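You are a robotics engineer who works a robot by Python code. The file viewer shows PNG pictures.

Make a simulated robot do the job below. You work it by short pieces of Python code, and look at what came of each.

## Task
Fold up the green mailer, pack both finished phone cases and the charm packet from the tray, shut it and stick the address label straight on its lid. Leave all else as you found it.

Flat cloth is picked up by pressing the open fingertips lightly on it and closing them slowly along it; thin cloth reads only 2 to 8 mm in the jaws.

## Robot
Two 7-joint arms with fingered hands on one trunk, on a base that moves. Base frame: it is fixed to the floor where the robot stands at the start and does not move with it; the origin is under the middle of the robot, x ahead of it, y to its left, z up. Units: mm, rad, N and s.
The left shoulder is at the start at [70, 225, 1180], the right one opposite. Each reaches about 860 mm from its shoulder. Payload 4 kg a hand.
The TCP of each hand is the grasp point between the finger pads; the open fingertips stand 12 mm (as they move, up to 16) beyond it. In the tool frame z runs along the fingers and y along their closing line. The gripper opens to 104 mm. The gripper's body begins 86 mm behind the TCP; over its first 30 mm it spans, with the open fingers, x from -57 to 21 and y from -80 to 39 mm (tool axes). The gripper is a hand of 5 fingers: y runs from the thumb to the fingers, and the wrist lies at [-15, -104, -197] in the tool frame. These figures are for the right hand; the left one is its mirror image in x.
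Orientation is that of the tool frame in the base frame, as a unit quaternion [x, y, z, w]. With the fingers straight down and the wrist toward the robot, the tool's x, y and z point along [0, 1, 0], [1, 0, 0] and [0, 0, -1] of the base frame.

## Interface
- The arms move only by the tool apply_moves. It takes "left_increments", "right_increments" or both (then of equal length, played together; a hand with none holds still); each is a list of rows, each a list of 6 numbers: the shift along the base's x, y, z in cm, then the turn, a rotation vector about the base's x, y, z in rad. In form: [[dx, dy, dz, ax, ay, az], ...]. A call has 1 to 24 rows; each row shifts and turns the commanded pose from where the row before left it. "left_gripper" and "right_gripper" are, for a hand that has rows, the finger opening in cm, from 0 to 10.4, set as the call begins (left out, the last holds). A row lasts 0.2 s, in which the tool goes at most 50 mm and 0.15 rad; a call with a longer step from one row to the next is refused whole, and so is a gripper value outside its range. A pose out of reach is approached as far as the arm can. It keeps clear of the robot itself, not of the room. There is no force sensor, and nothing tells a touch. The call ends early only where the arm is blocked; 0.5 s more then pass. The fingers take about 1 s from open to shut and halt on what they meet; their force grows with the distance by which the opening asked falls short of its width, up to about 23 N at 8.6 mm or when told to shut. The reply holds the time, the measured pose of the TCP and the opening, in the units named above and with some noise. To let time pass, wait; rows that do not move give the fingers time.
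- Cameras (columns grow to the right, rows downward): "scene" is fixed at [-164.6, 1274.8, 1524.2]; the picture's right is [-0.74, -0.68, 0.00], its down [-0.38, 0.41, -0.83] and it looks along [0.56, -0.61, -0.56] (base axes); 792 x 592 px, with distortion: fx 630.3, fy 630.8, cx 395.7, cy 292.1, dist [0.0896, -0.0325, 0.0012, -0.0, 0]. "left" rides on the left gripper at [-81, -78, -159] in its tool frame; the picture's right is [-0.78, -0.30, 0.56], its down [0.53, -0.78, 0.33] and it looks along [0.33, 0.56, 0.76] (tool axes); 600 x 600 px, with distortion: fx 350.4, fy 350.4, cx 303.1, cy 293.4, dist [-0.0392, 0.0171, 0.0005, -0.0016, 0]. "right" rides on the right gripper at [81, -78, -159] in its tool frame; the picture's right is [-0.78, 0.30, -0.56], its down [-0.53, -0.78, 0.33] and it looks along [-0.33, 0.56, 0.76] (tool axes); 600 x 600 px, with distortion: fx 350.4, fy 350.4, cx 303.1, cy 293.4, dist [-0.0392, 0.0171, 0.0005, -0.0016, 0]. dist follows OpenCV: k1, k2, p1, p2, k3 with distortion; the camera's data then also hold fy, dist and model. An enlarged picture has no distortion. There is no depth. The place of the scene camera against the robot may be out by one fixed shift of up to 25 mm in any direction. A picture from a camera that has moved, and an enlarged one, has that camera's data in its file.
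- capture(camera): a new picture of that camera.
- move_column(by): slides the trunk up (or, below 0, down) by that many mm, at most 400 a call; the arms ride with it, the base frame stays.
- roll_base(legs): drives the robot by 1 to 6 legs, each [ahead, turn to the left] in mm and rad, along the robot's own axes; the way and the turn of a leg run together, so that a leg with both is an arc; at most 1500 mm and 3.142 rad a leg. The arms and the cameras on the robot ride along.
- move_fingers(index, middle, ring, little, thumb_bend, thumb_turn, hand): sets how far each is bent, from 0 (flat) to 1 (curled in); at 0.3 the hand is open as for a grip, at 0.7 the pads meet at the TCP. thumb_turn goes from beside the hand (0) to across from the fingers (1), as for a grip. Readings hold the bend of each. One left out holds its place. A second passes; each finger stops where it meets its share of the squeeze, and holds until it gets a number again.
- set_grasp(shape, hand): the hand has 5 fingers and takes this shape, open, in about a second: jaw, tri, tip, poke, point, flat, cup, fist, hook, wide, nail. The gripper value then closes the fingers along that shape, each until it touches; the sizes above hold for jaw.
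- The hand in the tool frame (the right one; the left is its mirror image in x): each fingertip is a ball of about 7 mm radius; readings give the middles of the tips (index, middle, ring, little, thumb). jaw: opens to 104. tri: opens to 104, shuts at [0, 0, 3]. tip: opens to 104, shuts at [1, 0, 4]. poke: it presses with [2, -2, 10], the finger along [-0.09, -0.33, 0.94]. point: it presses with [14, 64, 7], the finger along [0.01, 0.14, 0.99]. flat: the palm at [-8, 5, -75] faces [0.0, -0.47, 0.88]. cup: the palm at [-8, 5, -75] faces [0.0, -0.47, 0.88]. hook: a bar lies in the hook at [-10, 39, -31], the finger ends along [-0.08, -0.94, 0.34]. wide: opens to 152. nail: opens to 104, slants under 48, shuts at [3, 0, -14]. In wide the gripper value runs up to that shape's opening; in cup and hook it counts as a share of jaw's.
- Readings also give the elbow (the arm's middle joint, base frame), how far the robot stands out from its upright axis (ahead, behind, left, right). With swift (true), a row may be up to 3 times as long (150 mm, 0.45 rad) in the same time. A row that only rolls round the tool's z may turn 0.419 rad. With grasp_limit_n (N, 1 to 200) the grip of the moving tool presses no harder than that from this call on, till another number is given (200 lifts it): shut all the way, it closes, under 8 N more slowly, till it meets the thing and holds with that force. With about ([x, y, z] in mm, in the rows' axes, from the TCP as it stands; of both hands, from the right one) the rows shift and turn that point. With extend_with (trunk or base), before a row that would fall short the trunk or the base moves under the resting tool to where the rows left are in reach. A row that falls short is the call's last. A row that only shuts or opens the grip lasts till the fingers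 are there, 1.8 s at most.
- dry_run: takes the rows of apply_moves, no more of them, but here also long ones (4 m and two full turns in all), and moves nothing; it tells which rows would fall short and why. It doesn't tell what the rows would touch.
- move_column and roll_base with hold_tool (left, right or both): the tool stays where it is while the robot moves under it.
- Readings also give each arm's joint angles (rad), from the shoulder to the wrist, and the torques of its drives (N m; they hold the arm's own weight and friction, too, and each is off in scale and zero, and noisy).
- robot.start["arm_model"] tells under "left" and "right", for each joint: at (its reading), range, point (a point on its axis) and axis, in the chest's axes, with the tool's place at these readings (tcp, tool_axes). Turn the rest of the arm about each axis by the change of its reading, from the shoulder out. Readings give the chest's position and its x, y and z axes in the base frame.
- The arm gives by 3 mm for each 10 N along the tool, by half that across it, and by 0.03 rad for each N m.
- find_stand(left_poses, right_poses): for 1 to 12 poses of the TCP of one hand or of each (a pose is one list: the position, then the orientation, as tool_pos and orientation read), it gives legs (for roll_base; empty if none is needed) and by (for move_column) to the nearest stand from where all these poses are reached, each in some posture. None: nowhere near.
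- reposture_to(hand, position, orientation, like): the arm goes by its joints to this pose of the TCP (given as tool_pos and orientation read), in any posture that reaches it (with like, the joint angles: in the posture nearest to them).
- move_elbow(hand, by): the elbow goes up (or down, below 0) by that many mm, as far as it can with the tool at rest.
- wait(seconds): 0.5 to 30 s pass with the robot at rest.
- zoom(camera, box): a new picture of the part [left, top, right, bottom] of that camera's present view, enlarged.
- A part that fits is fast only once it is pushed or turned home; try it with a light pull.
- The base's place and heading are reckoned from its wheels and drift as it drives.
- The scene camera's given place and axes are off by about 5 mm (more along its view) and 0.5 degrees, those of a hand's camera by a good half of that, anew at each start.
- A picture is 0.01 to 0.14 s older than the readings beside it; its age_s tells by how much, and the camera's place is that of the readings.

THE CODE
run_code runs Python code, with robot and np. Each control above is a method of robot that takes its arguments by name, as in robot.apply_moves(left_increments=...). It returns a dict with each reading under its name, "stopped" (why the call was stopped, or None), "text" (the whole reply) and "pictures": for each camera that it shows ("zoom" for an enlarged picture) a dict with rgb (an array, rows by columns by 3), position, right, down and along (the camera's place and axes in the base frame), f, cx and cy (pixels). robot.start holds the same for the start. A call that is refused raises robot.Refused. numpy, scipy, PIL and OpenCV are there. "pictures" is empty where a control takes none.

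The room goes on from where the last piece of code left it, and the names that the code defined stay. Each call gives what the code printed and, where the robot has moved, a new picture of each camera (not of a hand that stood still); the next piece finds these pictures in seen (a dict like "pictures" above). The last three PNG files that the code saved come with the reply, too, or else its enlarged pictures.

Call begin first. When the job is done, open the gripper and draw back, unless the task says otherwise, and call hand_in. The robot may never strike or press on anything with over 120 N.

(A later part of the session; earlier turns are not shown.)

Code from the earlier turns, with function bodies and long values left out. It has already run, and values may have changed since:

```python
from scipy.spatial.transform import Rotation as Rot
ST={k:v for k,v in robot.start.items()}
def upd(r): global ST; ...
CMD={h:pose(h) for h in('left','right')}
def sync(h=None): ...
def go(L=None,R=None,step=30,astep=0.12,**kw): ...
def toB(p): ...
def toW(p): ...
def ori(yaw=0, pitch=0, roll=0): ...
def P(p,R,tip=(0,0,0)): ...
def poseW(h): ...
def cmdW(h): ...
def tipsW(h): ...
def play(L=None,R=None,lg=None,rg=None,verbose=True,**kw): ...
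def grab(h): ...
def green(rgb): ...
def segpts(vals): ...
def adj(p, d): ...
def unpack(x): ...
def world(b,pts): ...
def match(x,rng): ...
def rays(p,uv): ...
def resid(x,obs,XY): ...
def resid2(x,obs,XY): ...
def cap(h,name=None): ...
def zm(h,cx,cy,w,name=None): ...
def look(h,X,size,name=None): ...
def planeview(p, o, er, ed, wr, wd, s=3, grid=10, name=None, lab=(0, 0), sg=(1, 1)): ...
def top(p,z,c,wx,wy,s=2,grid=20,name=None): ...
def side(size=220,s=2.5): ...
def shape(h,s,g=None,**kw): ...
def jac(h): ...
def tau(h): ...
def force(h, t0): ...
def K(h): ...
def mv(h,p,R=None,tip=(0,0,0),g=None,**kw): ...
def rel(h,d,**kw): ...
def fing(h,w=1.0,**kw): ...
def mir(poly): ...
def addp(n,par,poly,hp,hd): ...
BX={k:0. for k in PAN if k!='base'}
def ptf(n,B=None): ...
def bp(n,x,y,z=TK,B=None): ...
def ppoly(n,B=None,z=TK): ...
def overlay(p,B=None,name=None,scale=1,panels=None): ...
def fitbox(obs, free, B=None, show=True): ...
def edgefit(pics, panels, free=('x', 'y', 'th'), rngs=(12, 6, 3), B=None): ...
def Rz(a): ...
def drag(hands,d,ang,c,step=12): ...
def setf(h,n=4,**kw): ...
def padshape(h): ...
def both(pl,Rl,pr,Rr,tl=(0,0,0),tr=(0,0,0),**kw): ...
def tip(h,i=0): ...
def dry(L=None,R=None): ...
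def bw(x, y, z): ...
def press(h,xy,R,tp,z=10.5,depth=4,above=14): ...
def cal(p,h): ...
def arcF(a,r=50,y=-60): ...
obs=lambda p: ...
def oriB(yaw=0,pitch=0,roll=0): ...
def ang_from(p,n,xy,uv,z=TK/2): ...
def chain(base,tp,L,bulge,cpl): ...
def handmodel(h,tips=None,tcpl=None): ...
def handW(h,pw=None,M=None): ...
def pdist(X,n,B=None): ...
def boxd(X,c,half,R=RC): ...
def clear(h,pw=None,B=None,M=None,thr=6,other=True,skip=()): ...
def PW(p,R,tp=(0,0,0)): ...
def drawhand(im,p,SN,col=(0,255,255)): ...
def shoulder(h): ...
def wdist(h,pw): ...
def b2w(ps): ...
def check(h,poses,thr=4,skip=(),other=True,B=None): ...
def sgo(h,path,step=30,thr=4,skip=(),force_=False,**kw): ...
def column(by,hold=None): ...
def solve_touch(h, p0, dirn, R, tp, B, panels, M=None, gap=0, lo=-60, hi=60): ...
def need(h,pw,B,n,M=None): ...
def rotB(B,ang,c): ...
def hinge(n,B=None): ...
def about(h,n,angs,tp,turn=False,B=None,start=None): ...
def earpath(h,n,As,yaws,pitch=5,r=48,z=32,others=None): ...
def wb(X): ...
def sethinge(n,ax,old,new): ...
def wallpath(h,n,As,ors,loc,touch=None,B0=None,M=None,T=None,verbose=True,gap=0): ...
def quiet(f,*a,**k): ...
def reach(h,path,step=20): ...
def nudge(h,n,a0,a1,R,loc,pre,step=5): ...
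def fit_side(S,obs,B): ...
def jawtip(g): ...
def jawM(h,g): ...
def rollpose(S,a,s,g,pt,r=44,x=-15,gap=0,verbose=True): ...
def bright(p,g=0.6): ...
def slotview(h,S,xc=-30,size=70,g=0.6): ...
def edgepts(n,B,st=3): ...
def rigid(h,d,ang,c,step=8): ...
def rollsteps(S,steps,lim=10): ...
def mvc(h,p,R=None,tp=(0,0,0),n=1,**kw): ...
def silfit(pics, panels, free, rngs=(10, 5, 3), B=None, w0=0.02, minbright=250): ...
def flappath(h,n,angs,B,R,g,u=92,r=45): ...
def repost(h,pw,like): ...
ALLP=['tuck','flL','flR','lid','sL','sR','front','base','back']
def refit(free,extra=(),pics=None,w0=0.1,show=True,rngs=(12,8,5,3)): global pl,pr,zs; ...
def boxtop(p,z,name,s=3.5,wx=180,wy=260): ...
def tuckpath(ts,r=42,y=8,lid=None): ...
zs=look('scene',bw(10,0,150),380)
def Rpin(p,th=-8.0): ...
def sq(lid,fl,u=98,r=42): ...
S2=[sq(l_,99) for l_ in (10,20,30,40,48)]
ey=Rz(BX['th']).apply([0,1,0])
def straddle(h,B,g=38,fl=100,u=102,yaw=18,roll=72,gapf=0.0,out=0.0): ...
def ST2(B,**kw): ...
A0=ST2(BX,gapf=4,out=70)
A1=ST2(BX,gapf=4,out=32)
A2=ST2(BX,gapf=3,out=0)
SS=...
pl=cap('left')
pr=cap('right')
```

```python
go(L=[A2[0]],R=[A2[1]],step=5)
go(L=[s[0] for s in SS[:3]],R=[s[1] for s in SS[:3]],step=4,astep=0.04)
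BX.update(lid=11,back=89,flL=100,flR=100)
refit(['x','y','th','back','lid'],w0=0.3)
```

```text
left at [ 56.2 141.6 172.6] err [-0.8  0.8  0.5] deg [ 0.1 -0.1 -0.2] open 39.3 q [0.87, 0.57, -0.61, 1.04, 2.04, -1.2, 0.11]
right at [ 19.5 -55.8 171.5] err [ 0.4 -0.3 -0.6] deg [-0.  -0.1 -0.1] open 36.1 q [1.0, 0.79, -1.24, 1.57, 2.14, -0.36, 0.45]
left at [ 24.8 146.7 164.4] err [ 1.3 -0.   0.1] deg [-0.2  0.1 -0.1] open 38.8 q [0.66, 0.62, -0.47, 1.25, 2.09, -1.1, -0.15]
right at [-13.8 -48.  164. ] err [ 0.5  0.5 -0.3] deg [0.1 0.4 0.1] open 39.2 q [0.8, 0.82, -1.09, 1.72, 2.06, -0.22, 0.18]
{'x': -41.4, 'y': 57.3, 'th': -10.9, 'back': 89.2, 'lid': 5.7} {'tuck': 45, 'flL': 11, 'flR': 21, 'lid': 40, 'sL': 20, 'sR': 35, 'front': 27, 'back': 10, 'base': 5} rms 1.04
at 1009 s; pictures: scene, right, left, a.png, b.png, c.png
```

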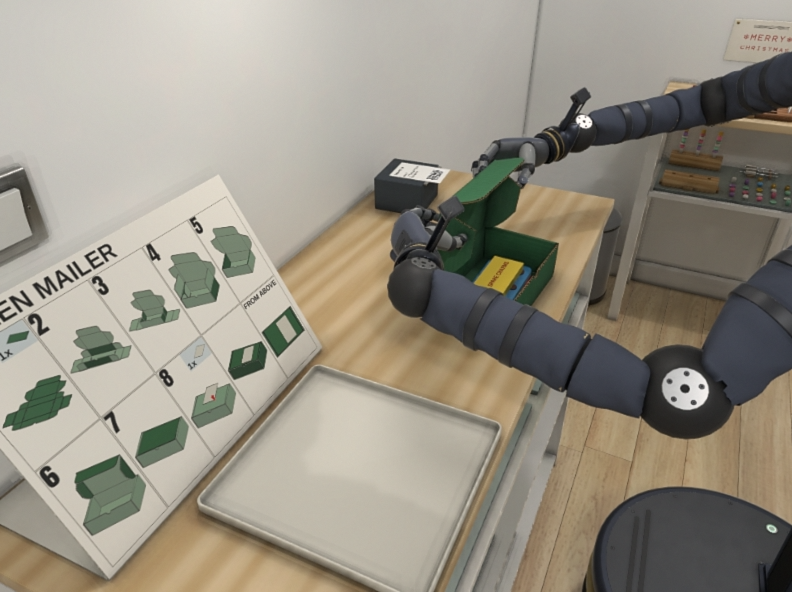

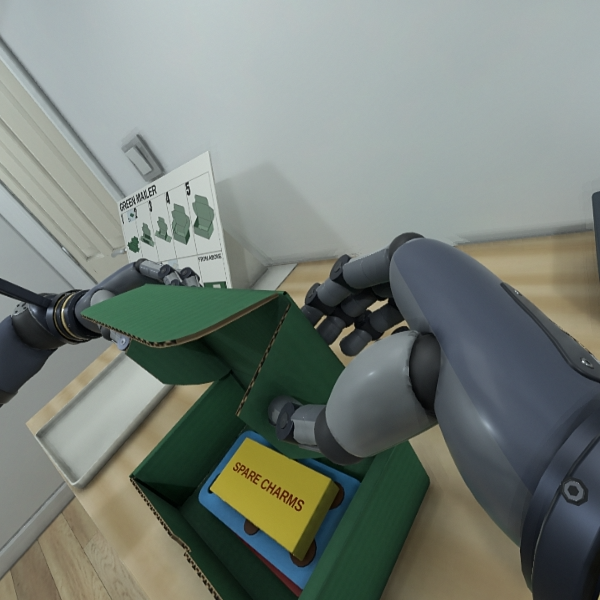

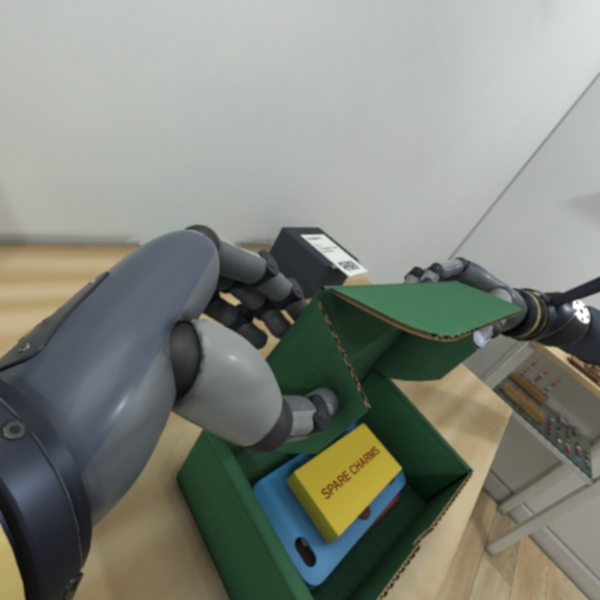

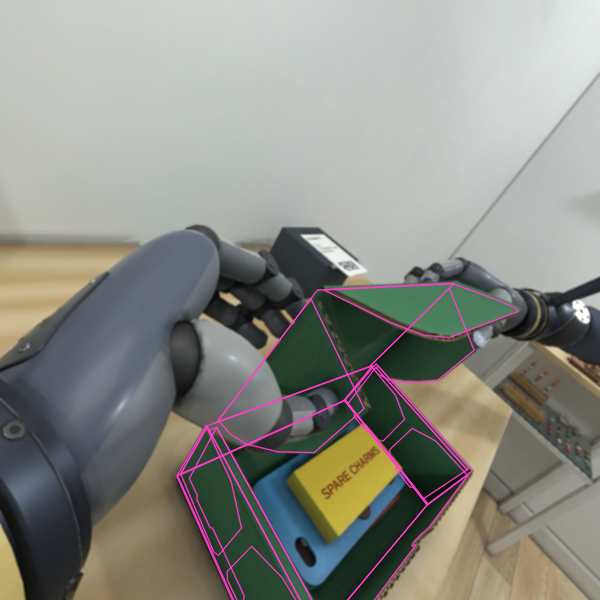

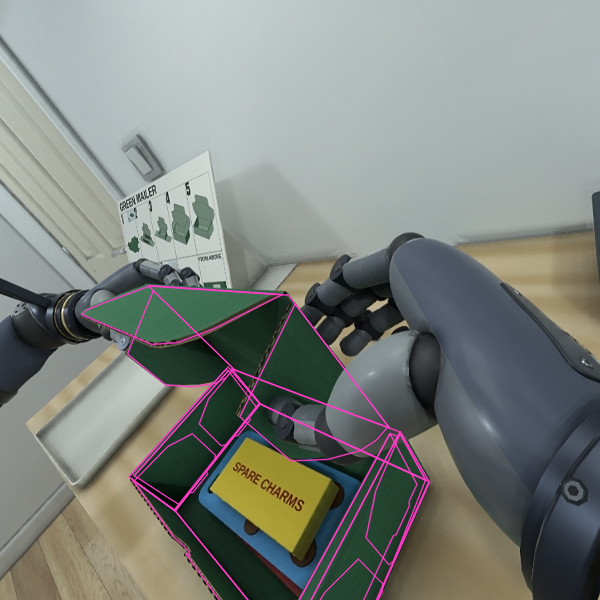

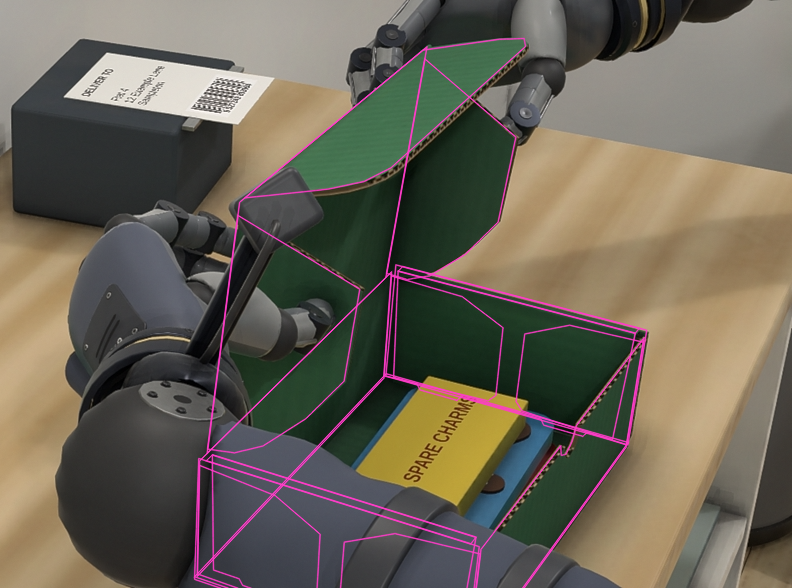

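```python
look('left',bw(55,-104,75),80,'a.png');look('right',bw(55,104,75),80,'b.png');look('scene',bw(55,-104,75),100,'c.png')
```

```text
at 1009 s; pictures: a.png, b.png, c.png
```

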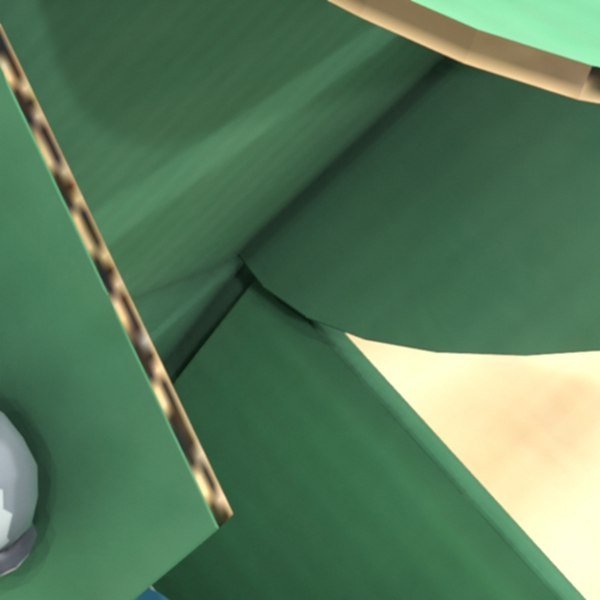

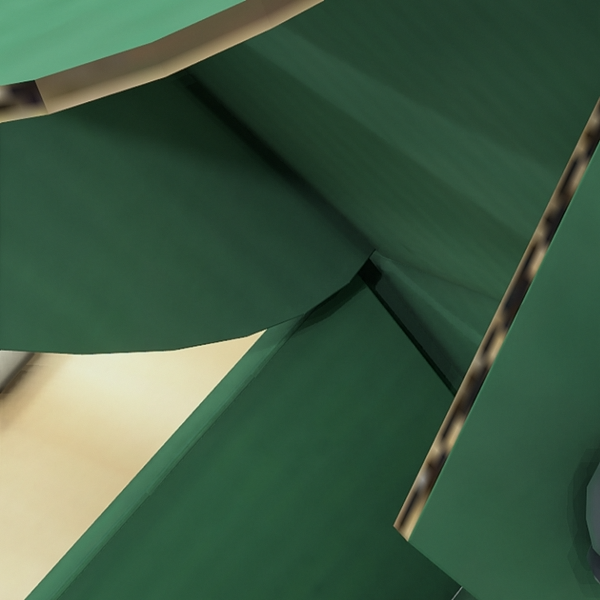

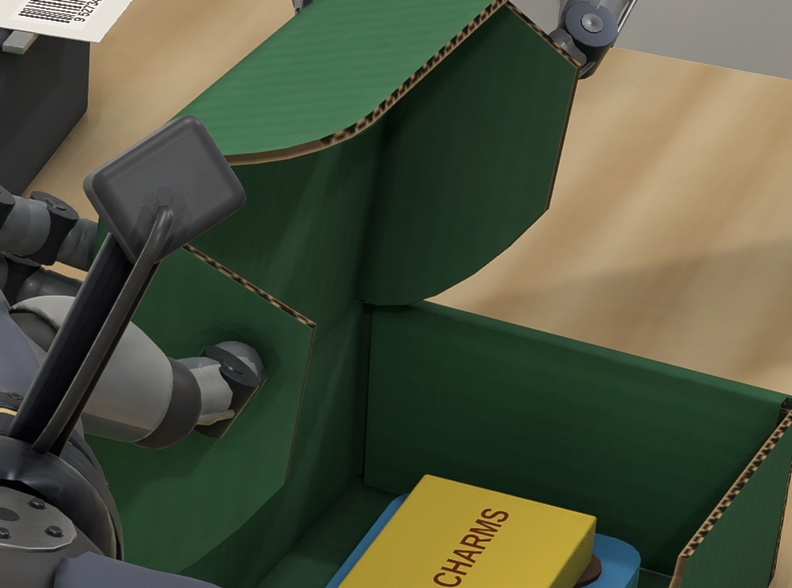

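```python
B0=dict(BX)
def cur_u(h):
    Rl,tl=ptf('lid');return [np.round(Rl.T@(t-tl)-[136.5,0,0],1) for t in tipsW(h)[[0,4]]]
print(cur_u('left'),cur_u('right'))
SS=[ST2(dict(B0,lid=l_,back=89.5),u=u_) for l_,u_ in ((6,96),(10,93),(15,90),(20,87.5),(25,85))]
print(reach('left',[s[0] for s in SS]),reach('right',[s[1] for s in SS]))
go(L=[s[0] for s in SS],R=[s[1] for s in SS],step=3,astep=0.03)
BX.update(lid=22)
refit(['x','y','th','back','lid'],w0=0.3,rngs=(18,12,8,5,3))
```

```text
[array([104.7,  88.4,  -6.6]), array([ 93.5, 104.7,  41.9])] [array([104.2, -86.4,  -6.1]), array([  93.5, -102.6,   43.8])]
(True, 'every row is in reach') (True, 'every row is in reach')
left at [ -2.9 151.  141.3] err [-0.8  0.1  1. ] deg [-0.1 -0.1  0.1] open 37.6 q [0.49, 0.6, -0.36, 1.33, 2.15, -1.07, -0.45]
right at [-40.1 -44.3 139.4] err [-0.5  0.  -0.9] deg [-0.3 -0.1 -0.3] open 38.5 q [0.48, 0.74, -0.8, 1.77, 2.04, -0.26, -0.22]
{'x': -54.5, 'y': 60.2, 'th': -10.4, 'back': 93.0, 'lid': 10.7} {'tuck': 67, 'flL': 13, 'flR': 19, 'lid': 64, 'sL': 18, 'sR': 33, 'base': 23, 'front': 18} rms 1.1
at 1013 s; pictures: scene, right, left, a.png, b.png, c.png
```

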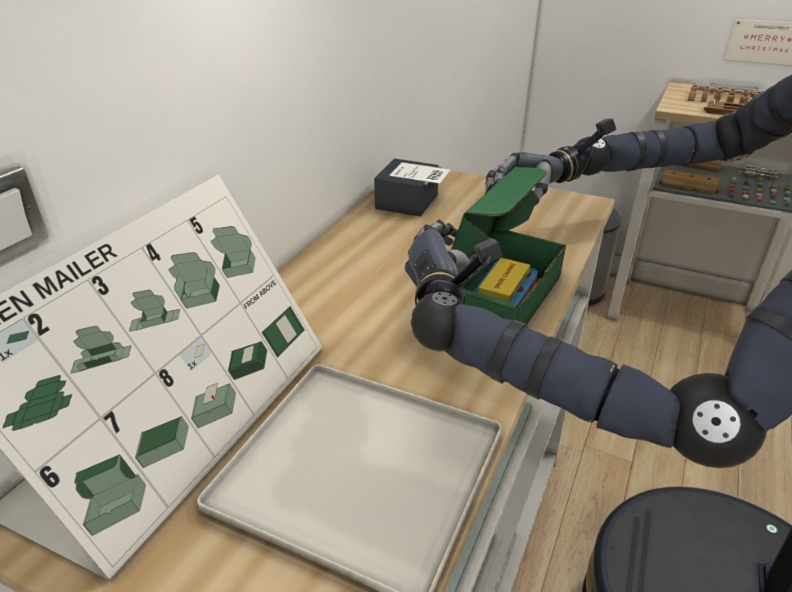

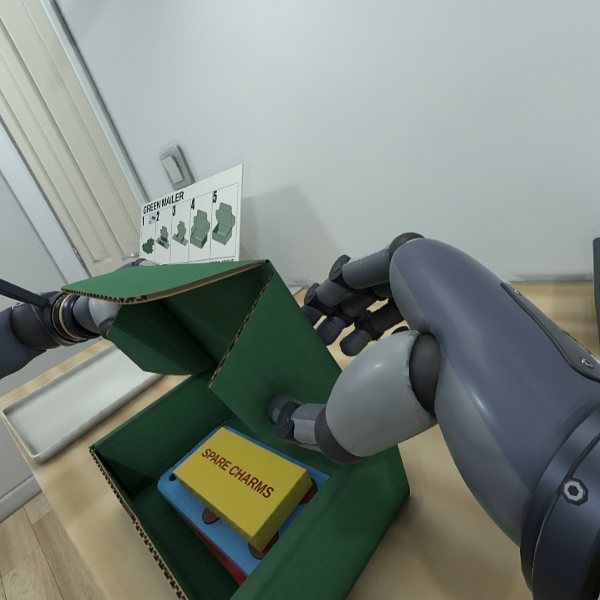

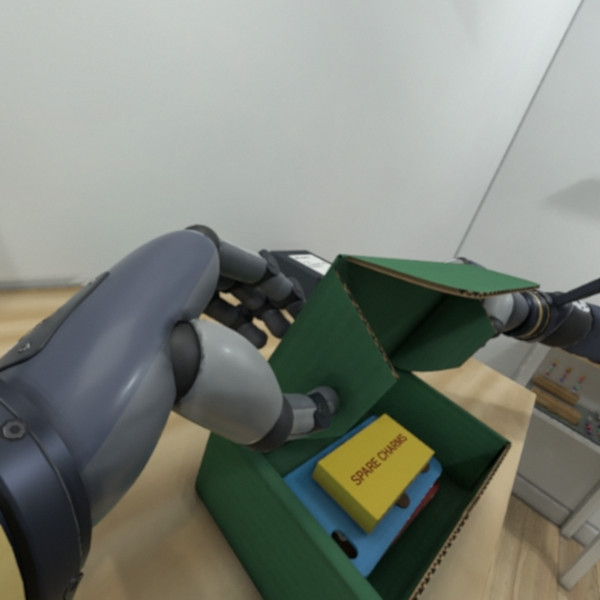

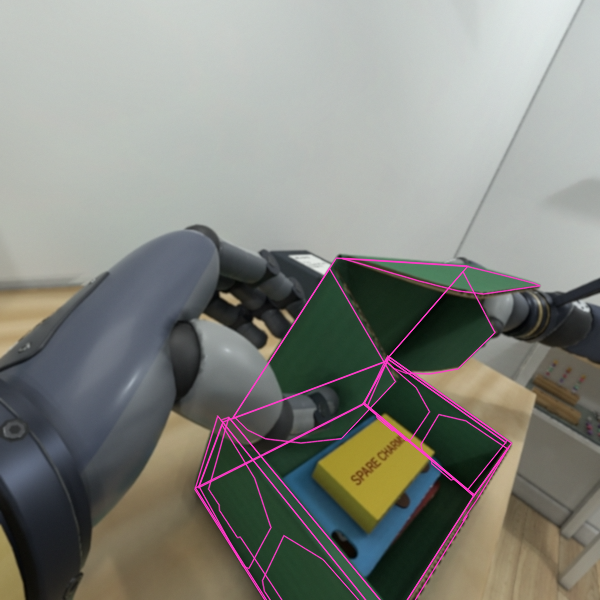

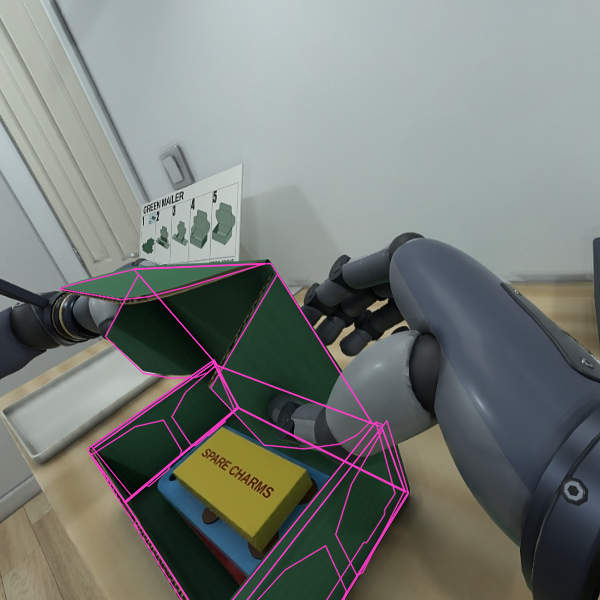

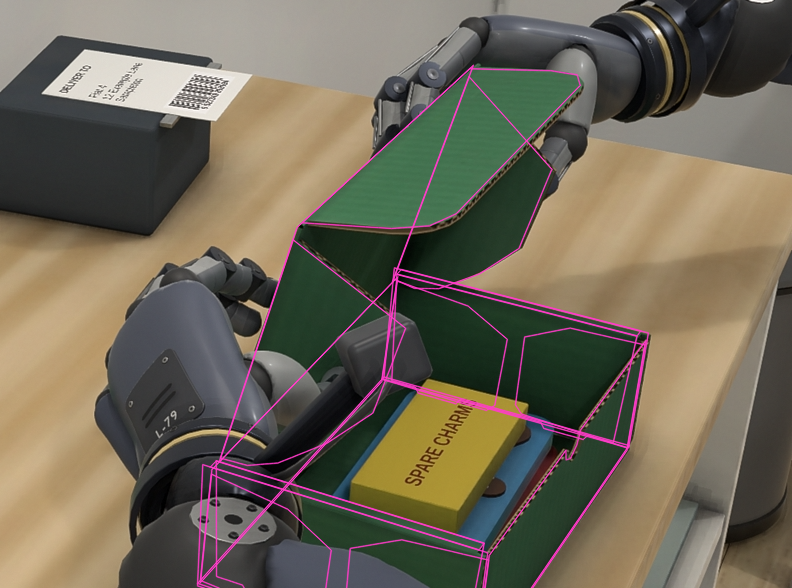

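```python
B=dict(BX,back=90,lid=11,ry=-2,z=2.5)
silfit([pl,pr,zs,look('left',bw(20,0,80),330),look('right',bw(20,0,80),330)],ALLP,['x','y','z','th','ry','back','lid','tuck'],w0=0.1,B=B,rngs=(8,5,3))
overlay(zs,B,name='a.png')
look('right',bw(60,-114,10),120,'b.png');look('left',bw(60,114,10),120,'c.png')
```

```text
{'x': -54.3, 'y': 60.1, 'z': 0.6, 'th': -10.3, 'ry': -1.2, 'back': 91.4, 'lid': 11.7, 'tuck': 66.0} {'tuck': 105, 'flL': 25, 'flR': 32, 'lid': 112, 'sL': 33, 'sR': 48, 'base': 30, 'front': 17} rms 0.99
at 1013 s; pictures: a.png, b.png, c.png
```

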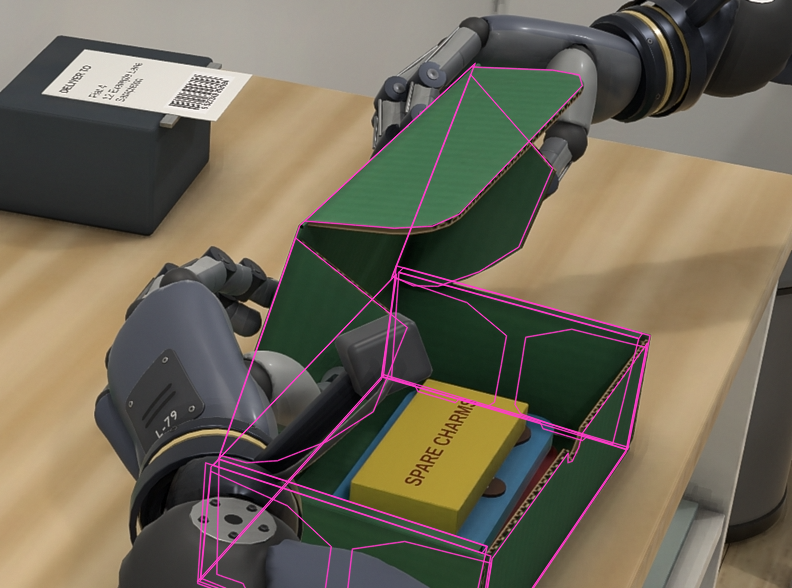

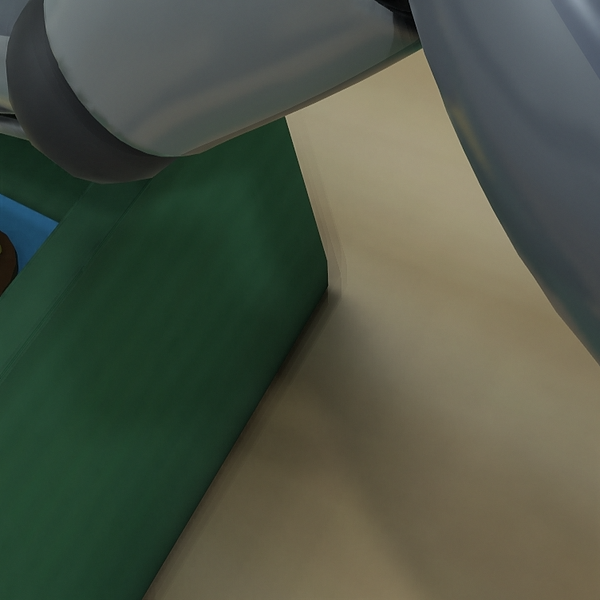

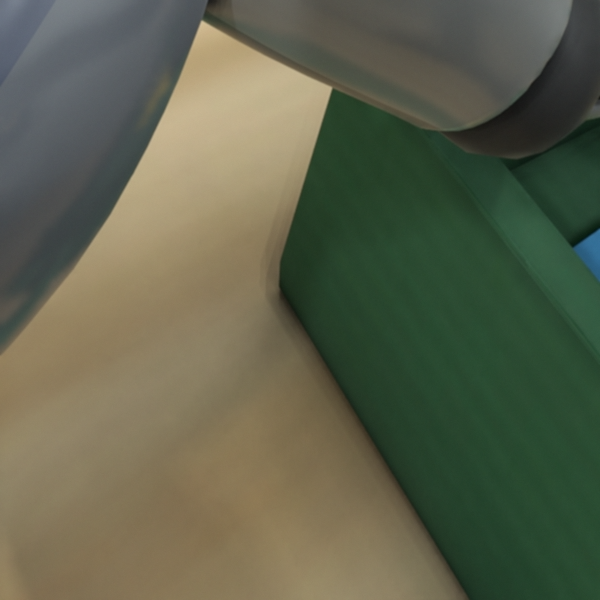

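```python
BX.update(x=-54.3,y=60.1,th=-10.3,back=90.5,lid=13.5,tuck=66,flL=103,flR=100)
print(cur_u('left'),cur_u('right'),ST['right_bend'],ST['right_fingertips'])
h='right';ft=np.array(ST['right_fingertips']);thW=tipsW(h)[4];R0=poseW(h)[1]
open_t=np.array([[6,59,3],[-11,59,4],[-28,60,0],[-43,57,-19],ft[4]])
Mo=handmodel(h,open_t);ay=Rz(BX['th']).apply([0,1,0])
Rl,tl=ptf('lid')
for e in (0,15,30,45,55,65):
    R=Rot.from_rotvec(-ay*np.radians(e))*R0;pw=PW(thW,R,ft[4])
    T=pw[0]+R.apply(open_t)
    print(e,[np.round(Rl.T@(t-tl)-[136.5,0,0]) for t in T[:3]],clear(h,pw,M=Mo,thr=10),round(wdist(h,pw)),np.round(wb(pw[0]+R.apply([-15,-104,-197]))))
```

```text
[array([88.7, 86.1, -4.1]), array([ 73.3, 103.1,  43.3])] [array([ 86.3, -88.6,  -2.9]), array([  72. , -104.3,   46.2])] [0.55, 0.55, 0.56, 0.56, 0.54, 1.0] [[5.9, 26.2, 4.0], [-11.2, 25.9, 3.7], [-27.3, 25.9, 0.2], [-42.2, 27.7, -12.2], [-0.1, -27.0, 2.3]]
0 [array([ 93., -82., -34.]), array([ 77., -86., -38.]), array([ 63., -95., -44.])] {'flR': ('th3', 1.1)} 436 [ -39. -310.  160.]
15 [array([113., -82., -26.]), array([ 98., -86., -34.]), array([ 86., -95., -44.])] {'flR': ('th3', 1.1)} 438 [ -46. -310.  147.]
30 [array([130., -82., -13.]), array([118., -86., -25.]), array([109., -95., -37.])] {'lid': ('idx2', 1.8), 'tuck': ('idx2', 4.0), 'flR': ('th3', 1.1)} 443 [ -49. -310.  132.]
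45 [array([144., -82.,   4.]), array([135., -86., -10.]), array([129., -95., -24.])] {'lid': ('idx3', 2.3), 'tuck': ('idx3', -0.9), 'flR': ('th3', 1.1)} 453 [ -49. -310.  117.]
55 [array([150., -82.,  17.]), array([144., -86.,   1.]), array([141., -95., -13.])] {'lid': ('mid3', 2.7), 'tuck': ('idx3', -0.5), 'flR': ('th3', 1.1)} 461 [ -46. -310.  107.]
65 [array([154., -82.,  31.]), array([151., -86.,  15.]), array([150., -95.,  -1.])] {'lid': ('rng3', 8.7), 'tuck': ('idx2', -2.7), 'flR': ('th3', 1.1)} 470 [ -41. -310.   98.]
at 1013 s; pictures: none, as the robot has not moved
```

```python
setf('right',index=0.3,middle=0.3,ring=0.25,little=0.25)
BX.update(lid=11)
refit(['x','y','th','back','lid'],w0=0.3)
print(cur_u('left'),cur_u('right'))
```

```text
right [0.32, 0.3, 0.25, 0.26, 0.58, 1.0] [[5.9, 56.0, 3.8], [-11.2, 58.8, 3.9], [-28.2, 65.9, -2.4], [-45.5, 60.7, -21.4], [-0.8, -26.3, 1.6]]
{'x': -60.0, 'y': 61.1, 'th': -8.4, 'back': 93.7, 'lid': 3.9} {'tuck': 18, 'flL': 13, 'flR': 18, 'lid': 44, 'sL': 19, 'sR': 32, 'base': 15, 'front': 19} rms 0.97
[array([85.8, 85. , -6.5]), array([ 66.5, 101.6,  39.2])] [array([ 94.6, -84.5, -28.9]), array([  66.5, -105.3,   45.9])]
at 1018 s; pictures: scene, right, a.png, b.png, c.png
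```

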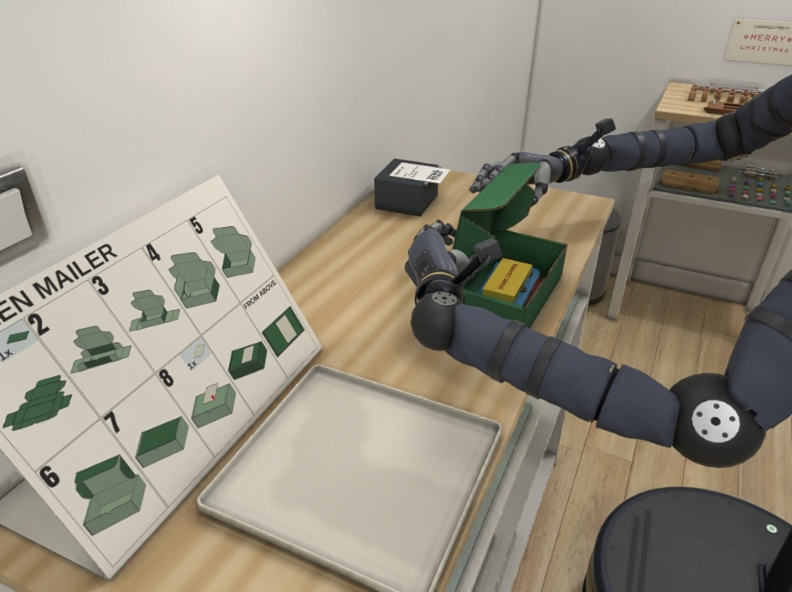

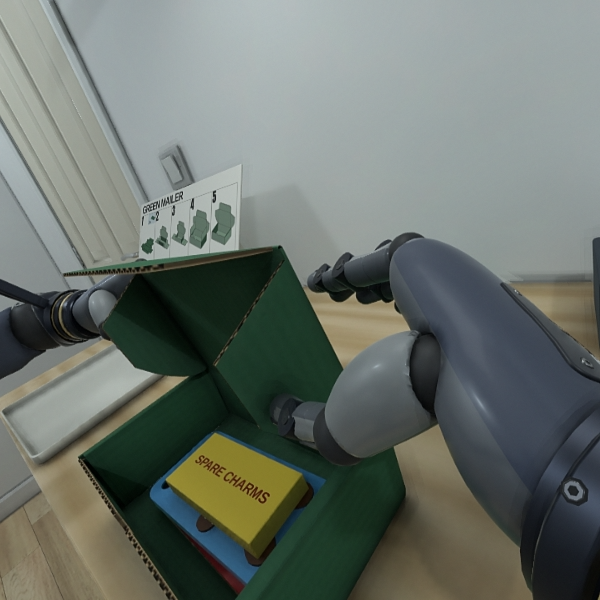

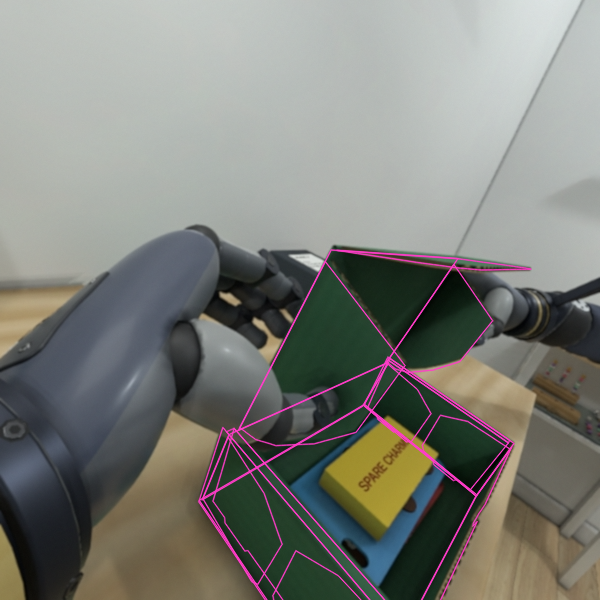

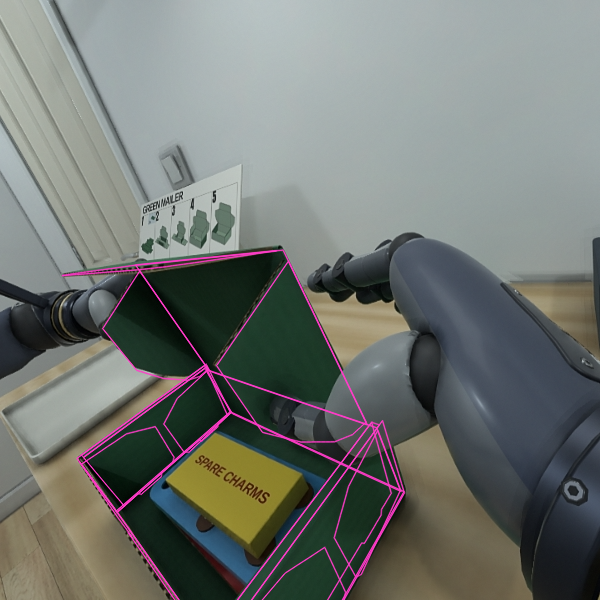

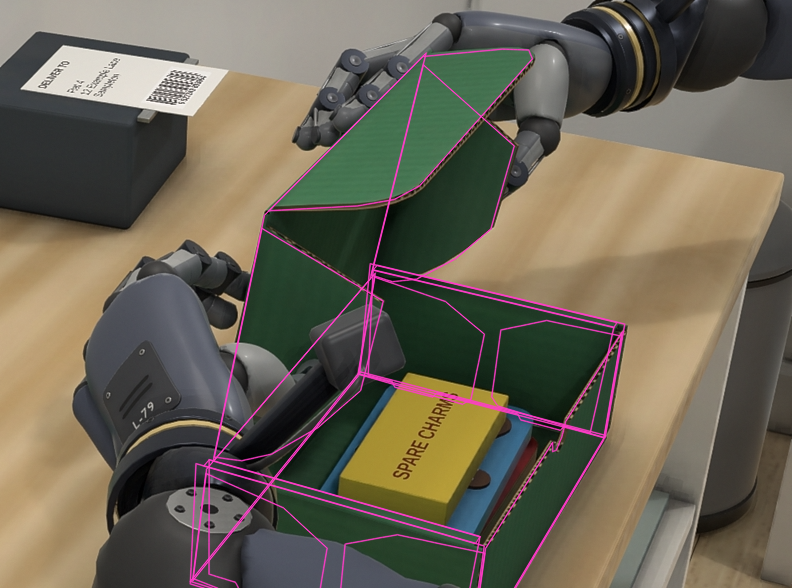

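```python
BX.update(back=92,lid=5.8,flL=103,flR=100)
h='right';ft=np.array(ST['right_fingertips']);thW=tipsW(h)[4];R0=cmdW(h)[1];eo=cmdW(h)[0]-poseW(h)[0]
Mo=handmodel(h);ay=Rz(BX['th']).apply([0,1,0]);Rl,tl=ptf('lid')
def lidpt(u,y,r,B=None): return bp('lid',136.5+u,y,r,B)
seq=[]
for e,u,r in ((0,66.5,46),(0,85,44),(12,96,42),(25,99,42),(38,99,42),(48,97,42),(55,95,42)):
    R=Rot.from_rotvec(-ay*np.radians(e))*R0;pw=PW(lidpt(u,-104.3,r),R,ft[4]);seq.append(pw)
    T=pw[0]+R.apply(ft)
    print(e,[np.round(Rl.T@(t-tl)-[136.5,0,0]) for t in T[:3]],clear(h,pw,M=Mo,thr=14),round(wdist(h,pw)))
print(reach(h,[P(*s) for s in seq]))
```

```text
0 [array([ 94., -83., -29.]), array([ 80., -88., -37.]), array([ 69., -98., -50.])] {'flR': ('th3', 1.0)} 440
0 [array([113., -83., -31.]), array([ 99., -88., -39.]), array([ 88., -98., -52.])] {'flR': ('th3', 0.6)} 430
12 [array([139., -83., -25.]), array([127., -88., -37.]), array([119., -98., -51.])] {'flR': ('th3', 0.3)} 426
25 [array([156., -83., -14.]), array([146., -88., -28.]), array([142., -98., -44.])] {'flR': ('th3', 0.3)} 429
38 [array([167., -83.,   0.]), array([161., -88., -15.]), array([160., -98., -32.])] {'flR': ('th3', 0.3)} 436
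48 [array([171., -83.,  13.]), array([168., -88.,  -4.]), array([170., -98., -20.])] {'flR': ('th3', 0.3)} 446
55 [array([172., -83.,  22.]), array([171., -88.,   5.]), array([175., -98., -11.])] {'flR': ('th3', 0.3)} 453
(True, 'every row is in reach')
at 1018 s; pictures: scene
```

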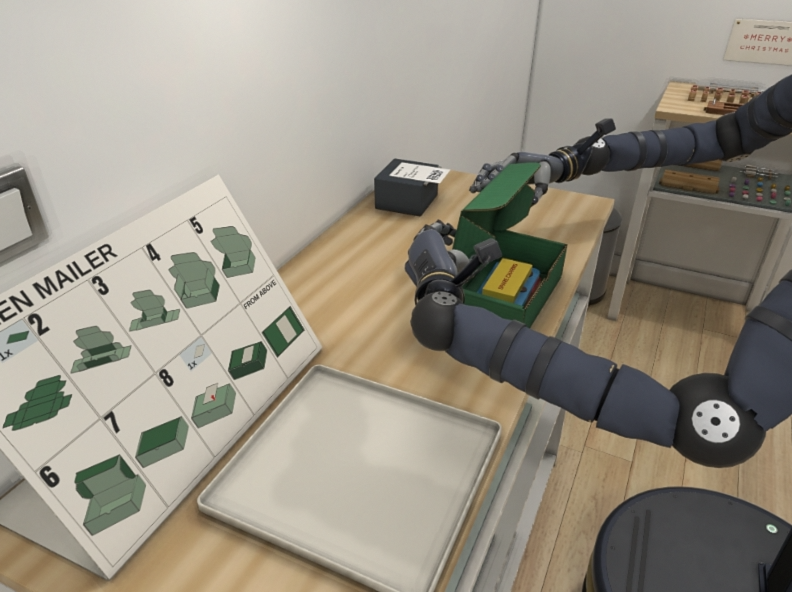

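```python
seq=[]
for e,u,r in ((0,75,45),(6,85,44),(16,88,43),(28,89,43),(40,88,43),(50,84,43)):
    R=Rot.from_rotvec(-ay*np.radians(e))*R0;seq.append(P(lidpt(u,-104.3,r)+eo,R,ft[4]))
print(check(h,seq,thr=8))
go(R=seq,step=4,astep=0.05)
refit(['x','y','th','back','lid'],w0=0.3)
print(cur_u('left'),cur_u('right'),clear('right',thr=25,other=False))
```

```text
({'flR': (2, 'th3', 0.6)}, (430, 455))
right at [-54.2 -40.  169.9] err [ 0.2  1.1 -1.6] deg [ 0.  -0.2 -0.2] open 70.5 q [0.18, 0.28, -0.22, 1.69, 2.18, -0.8, -1.41]
{'x': -64.0, 'y': 60.4, 'th': -7.2, 'back': 92.1, 'lid': 3.7} {'flL': 18, 'flR': 18, 'lid': 43, 'sL': 16, 'sR': 30, 'front': 20, 'back': 8, 'tuck': 45, 'base': 17} rms 0.87
[array([86. , 85.1, -6. ]), array([ 65.8, 102. ,  34.4])] [array([158.4, -82.4,  20.4]), array([  80.1, -101.6,   45.2])] {'lid': ('mid3', 13.5), 'tuck': ('idx3', 5.8), 'flR': ('th3', -1.8)}
at 1024 s; pictures: scene, right, left, a.png, b.png, c.png
```

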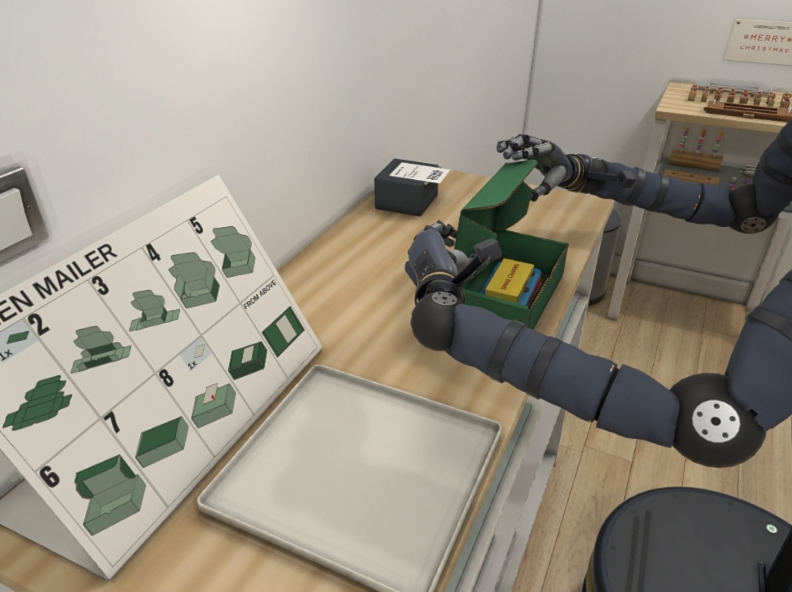

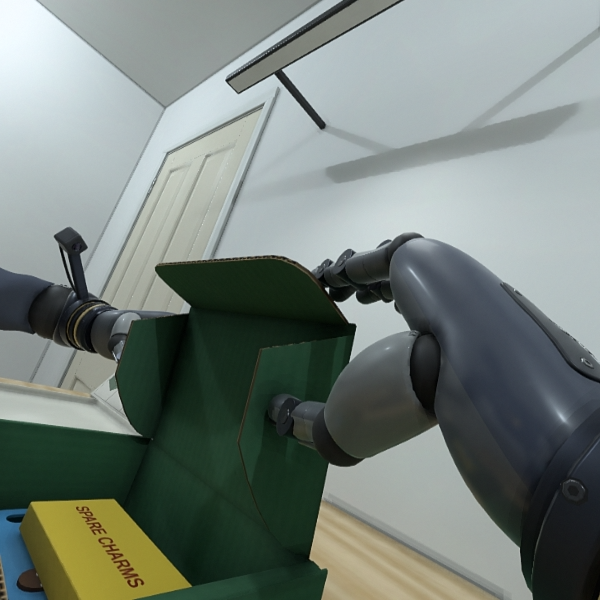

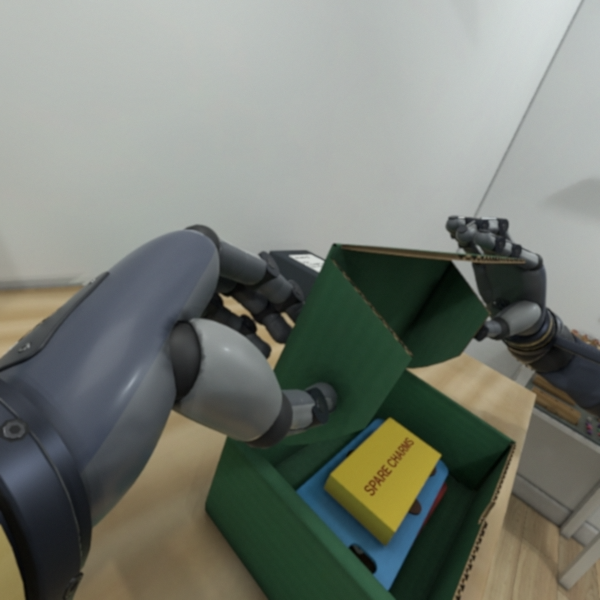

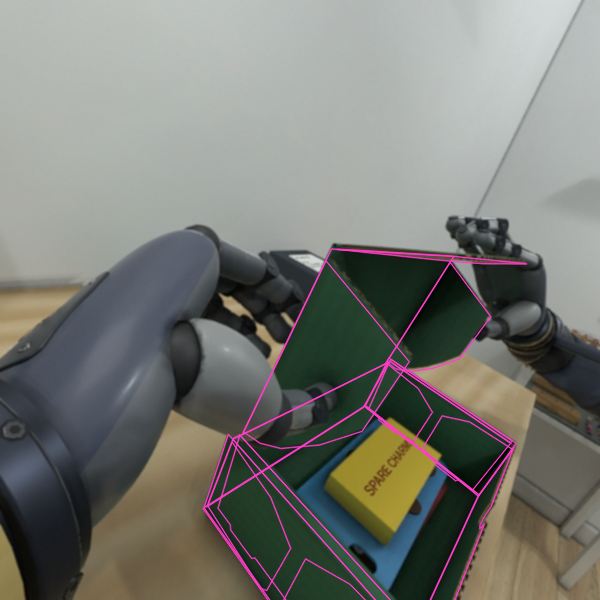

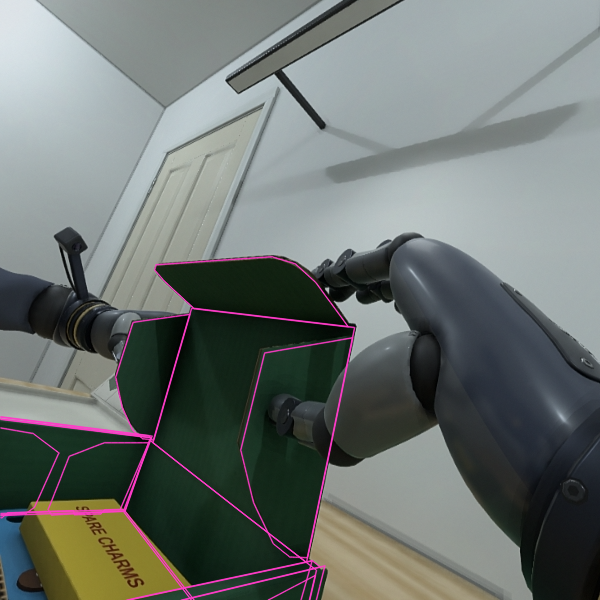

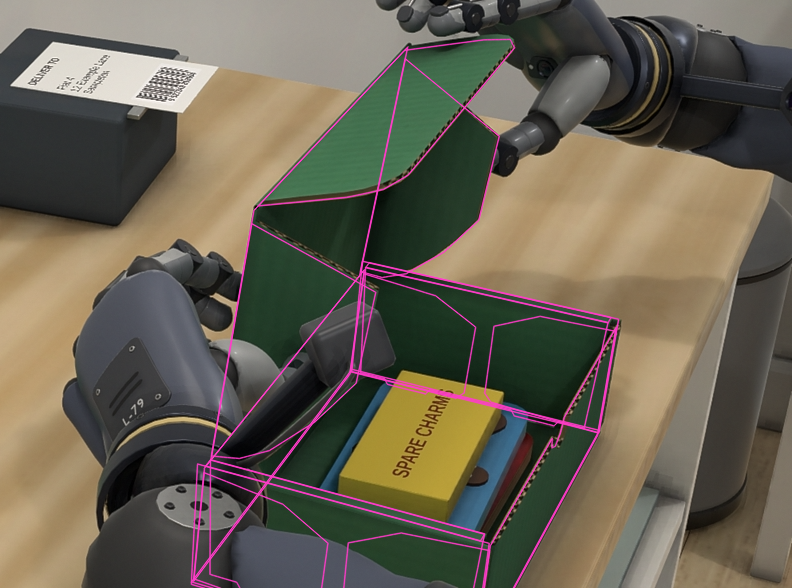

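```python
Rl,tl=ptf('lid');eu=Rl[:,0]
o,a=hinge('lid')
def arc(h,dangs,start=None,turn=1.0,tp=(0,0,0)):
    p,R=start or cmdW(h);tp=np.array(tp,float);x0=p+R.apply(tp);out=[]
    for d in dangs:
        Q=Rot.from_rotvec(a*np.radians(d));out.append(P(o+Q.apply(x0-o),Rot.from_rotvec(a*np.radians(d*turn))*R,tp))
    return out
t0=tau('right')
rel('right',-eu*12,step=3);print(force('right',t0),cur_u('right'))
L=arc('left',[3,6,9,12,15,18]);Rr=arc('right',[3,6,9,12,15,18])
print(reach('left',L),reach('right',Rr))
go(L=L,R=Rr,step=4,astep=0.04)
BX.update(lid=21,tuck=78)
refit(['x','y','th','back','lid','tuck'],w0=0.3,rngs=(18,12,8,5,3))
print(cur_u('left'),cur_u('right'))
```

```text
right at [-53.1 -41.1 160.1] err [0.1 0.1 0.5] deg [ 0.1 -0.3 -0.1] open 70.2 q [0.17, 0.27, -0.21, 1.65, 2.19, -0.83, -1.44]
[2.4 1.5 2.4] [array([148.6, -83.5,  20.4]), array([  71.3, -101.9,   44.7])]
(True, 'every row is in reach') (True, 'every row is in reach')
left at [-25.2 153.9 130.9] err [-1.9  0.3 -0.5] deg [ 0.2 -0.2  0.2] open 30.5 q [0.37, 0.56, -0.25, 1.38, 2.21, -1.11, -0.82]
right at [-78.3 -38.7 141.1] err [ 0.8 -0.7 -0.4] deg [ 0.1 -0.2 -0.1] open 69.4 q [0.12, 0.18, -0.14, 1.58, 2.25, -1.07, -1.83]
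{'x': -64.5, 'y': 59.2, 'th': -6.9, 'back': 94.6, 'lid': 17.5, 'tuck': 80.9} {'tuck': 57, 'flL': 20, 'lid': 31, 'sL': 14, 'sR': 25, 'base': 24, 'flR': 10, 'front': 20} rms 0.76
[array([83.4, 86.6, -5.2]), array([ 62.5, 104.2,  35.3])] [array([146.5, -83.3,  19.7]), array([  67.9, -101.4,   43.7])]
at 1028 s; pictures: scene, right, left, a.png, b.png, c.png
```

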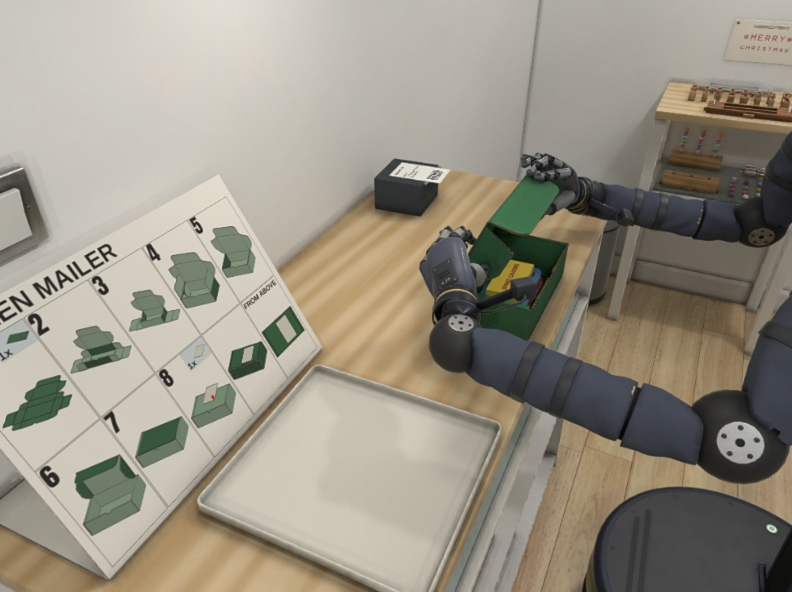

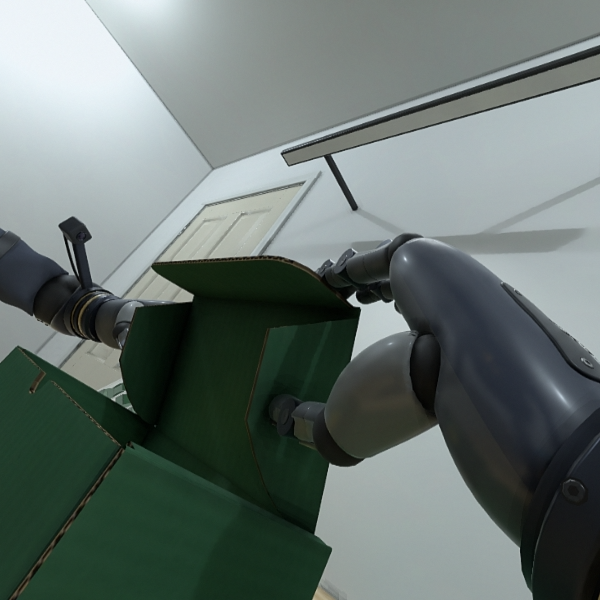

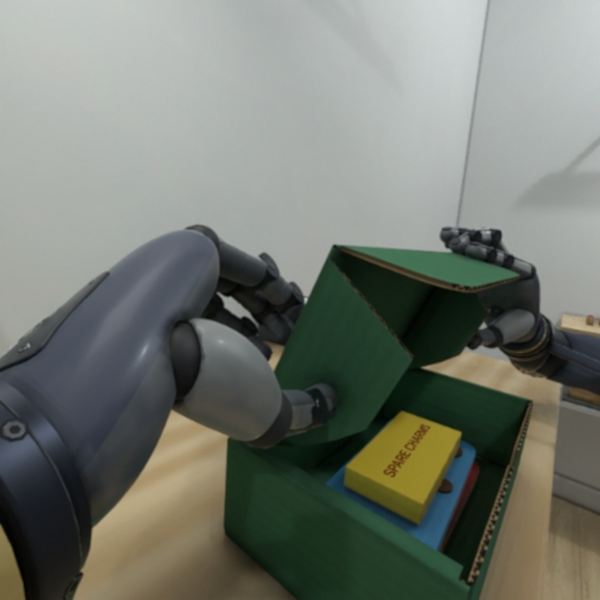

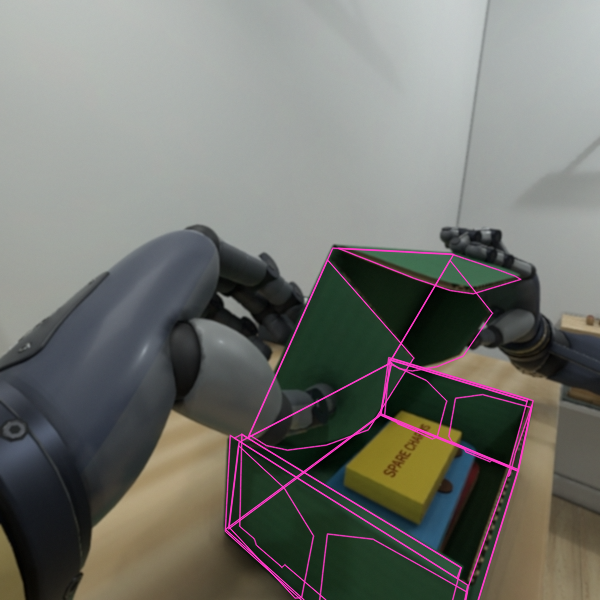

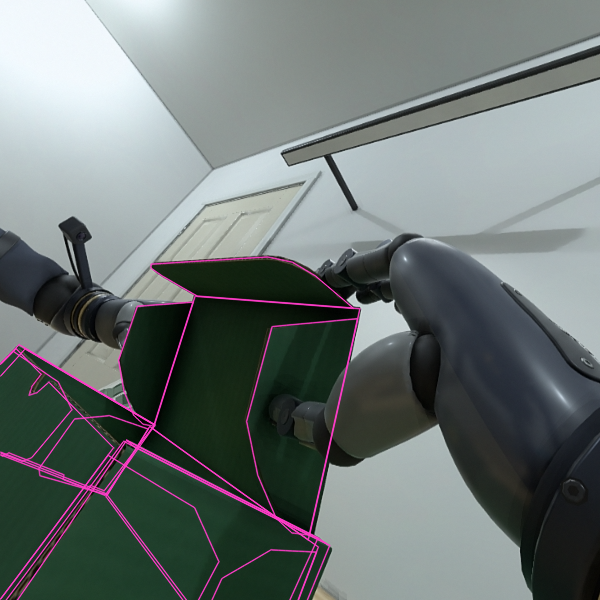

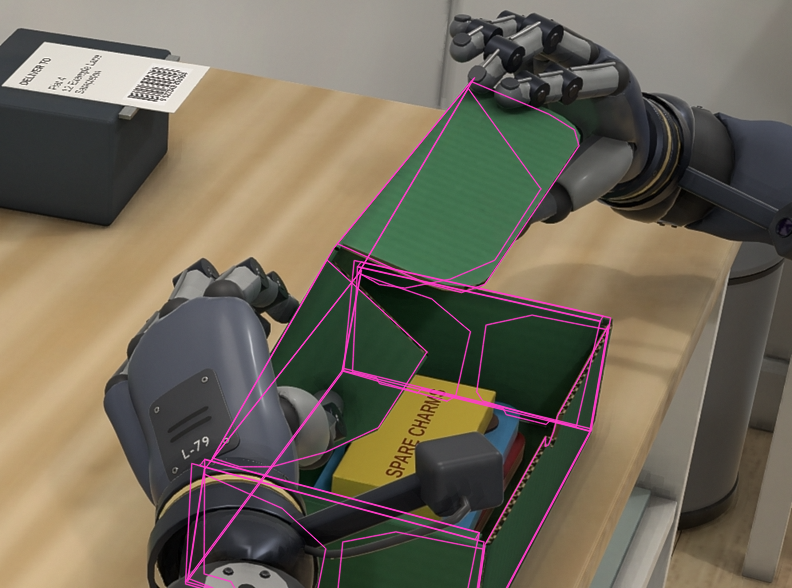

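```python
o,a=hinge('lid');ftR=np.array(ST['right_fingertips']);ftL=np.array(ST['left_fingertips'])
ds=[3,6,9,12,15,18]
L=arc('left',ds,turn=0.3,tp=ftL[0]);Rr=arc('right',ds,turn=0.2,tp=ftR[0])
Bn=dict(BX,lid=BX['lid']+18)
print(reach('left',L),reach('right',Rr))
for h,s in(('left',L),('right',Rr)): print(h,clear(h,b2w(s[-1]),B=Bn,thr=10,other=False),np.round(wb(b2w(s[-1])[0]+b2w(s[-1])[1].apply(np.array(ST[h+'_fingertips'][4])))))
```

```text
(True, 'every row is in reach') (True, 'every row is in reach')
left {'lid': ('idx3', -0.1), 'flL': ('th3', 1.0)} [ -9. 104. 100.]
right {'lid': ('mid3', -0.5), 'tuck': ('mid3', -4.0), 'flR': ('th3', 0.9), 'sR': ('th2', 3.6), 'pR': ('th2', 3.2), 'iR': ('th3', 6.0), 'table': ('wrist', 1.4)} [ -32. -101.   88.]
at 1028 s; pictures: scene
```

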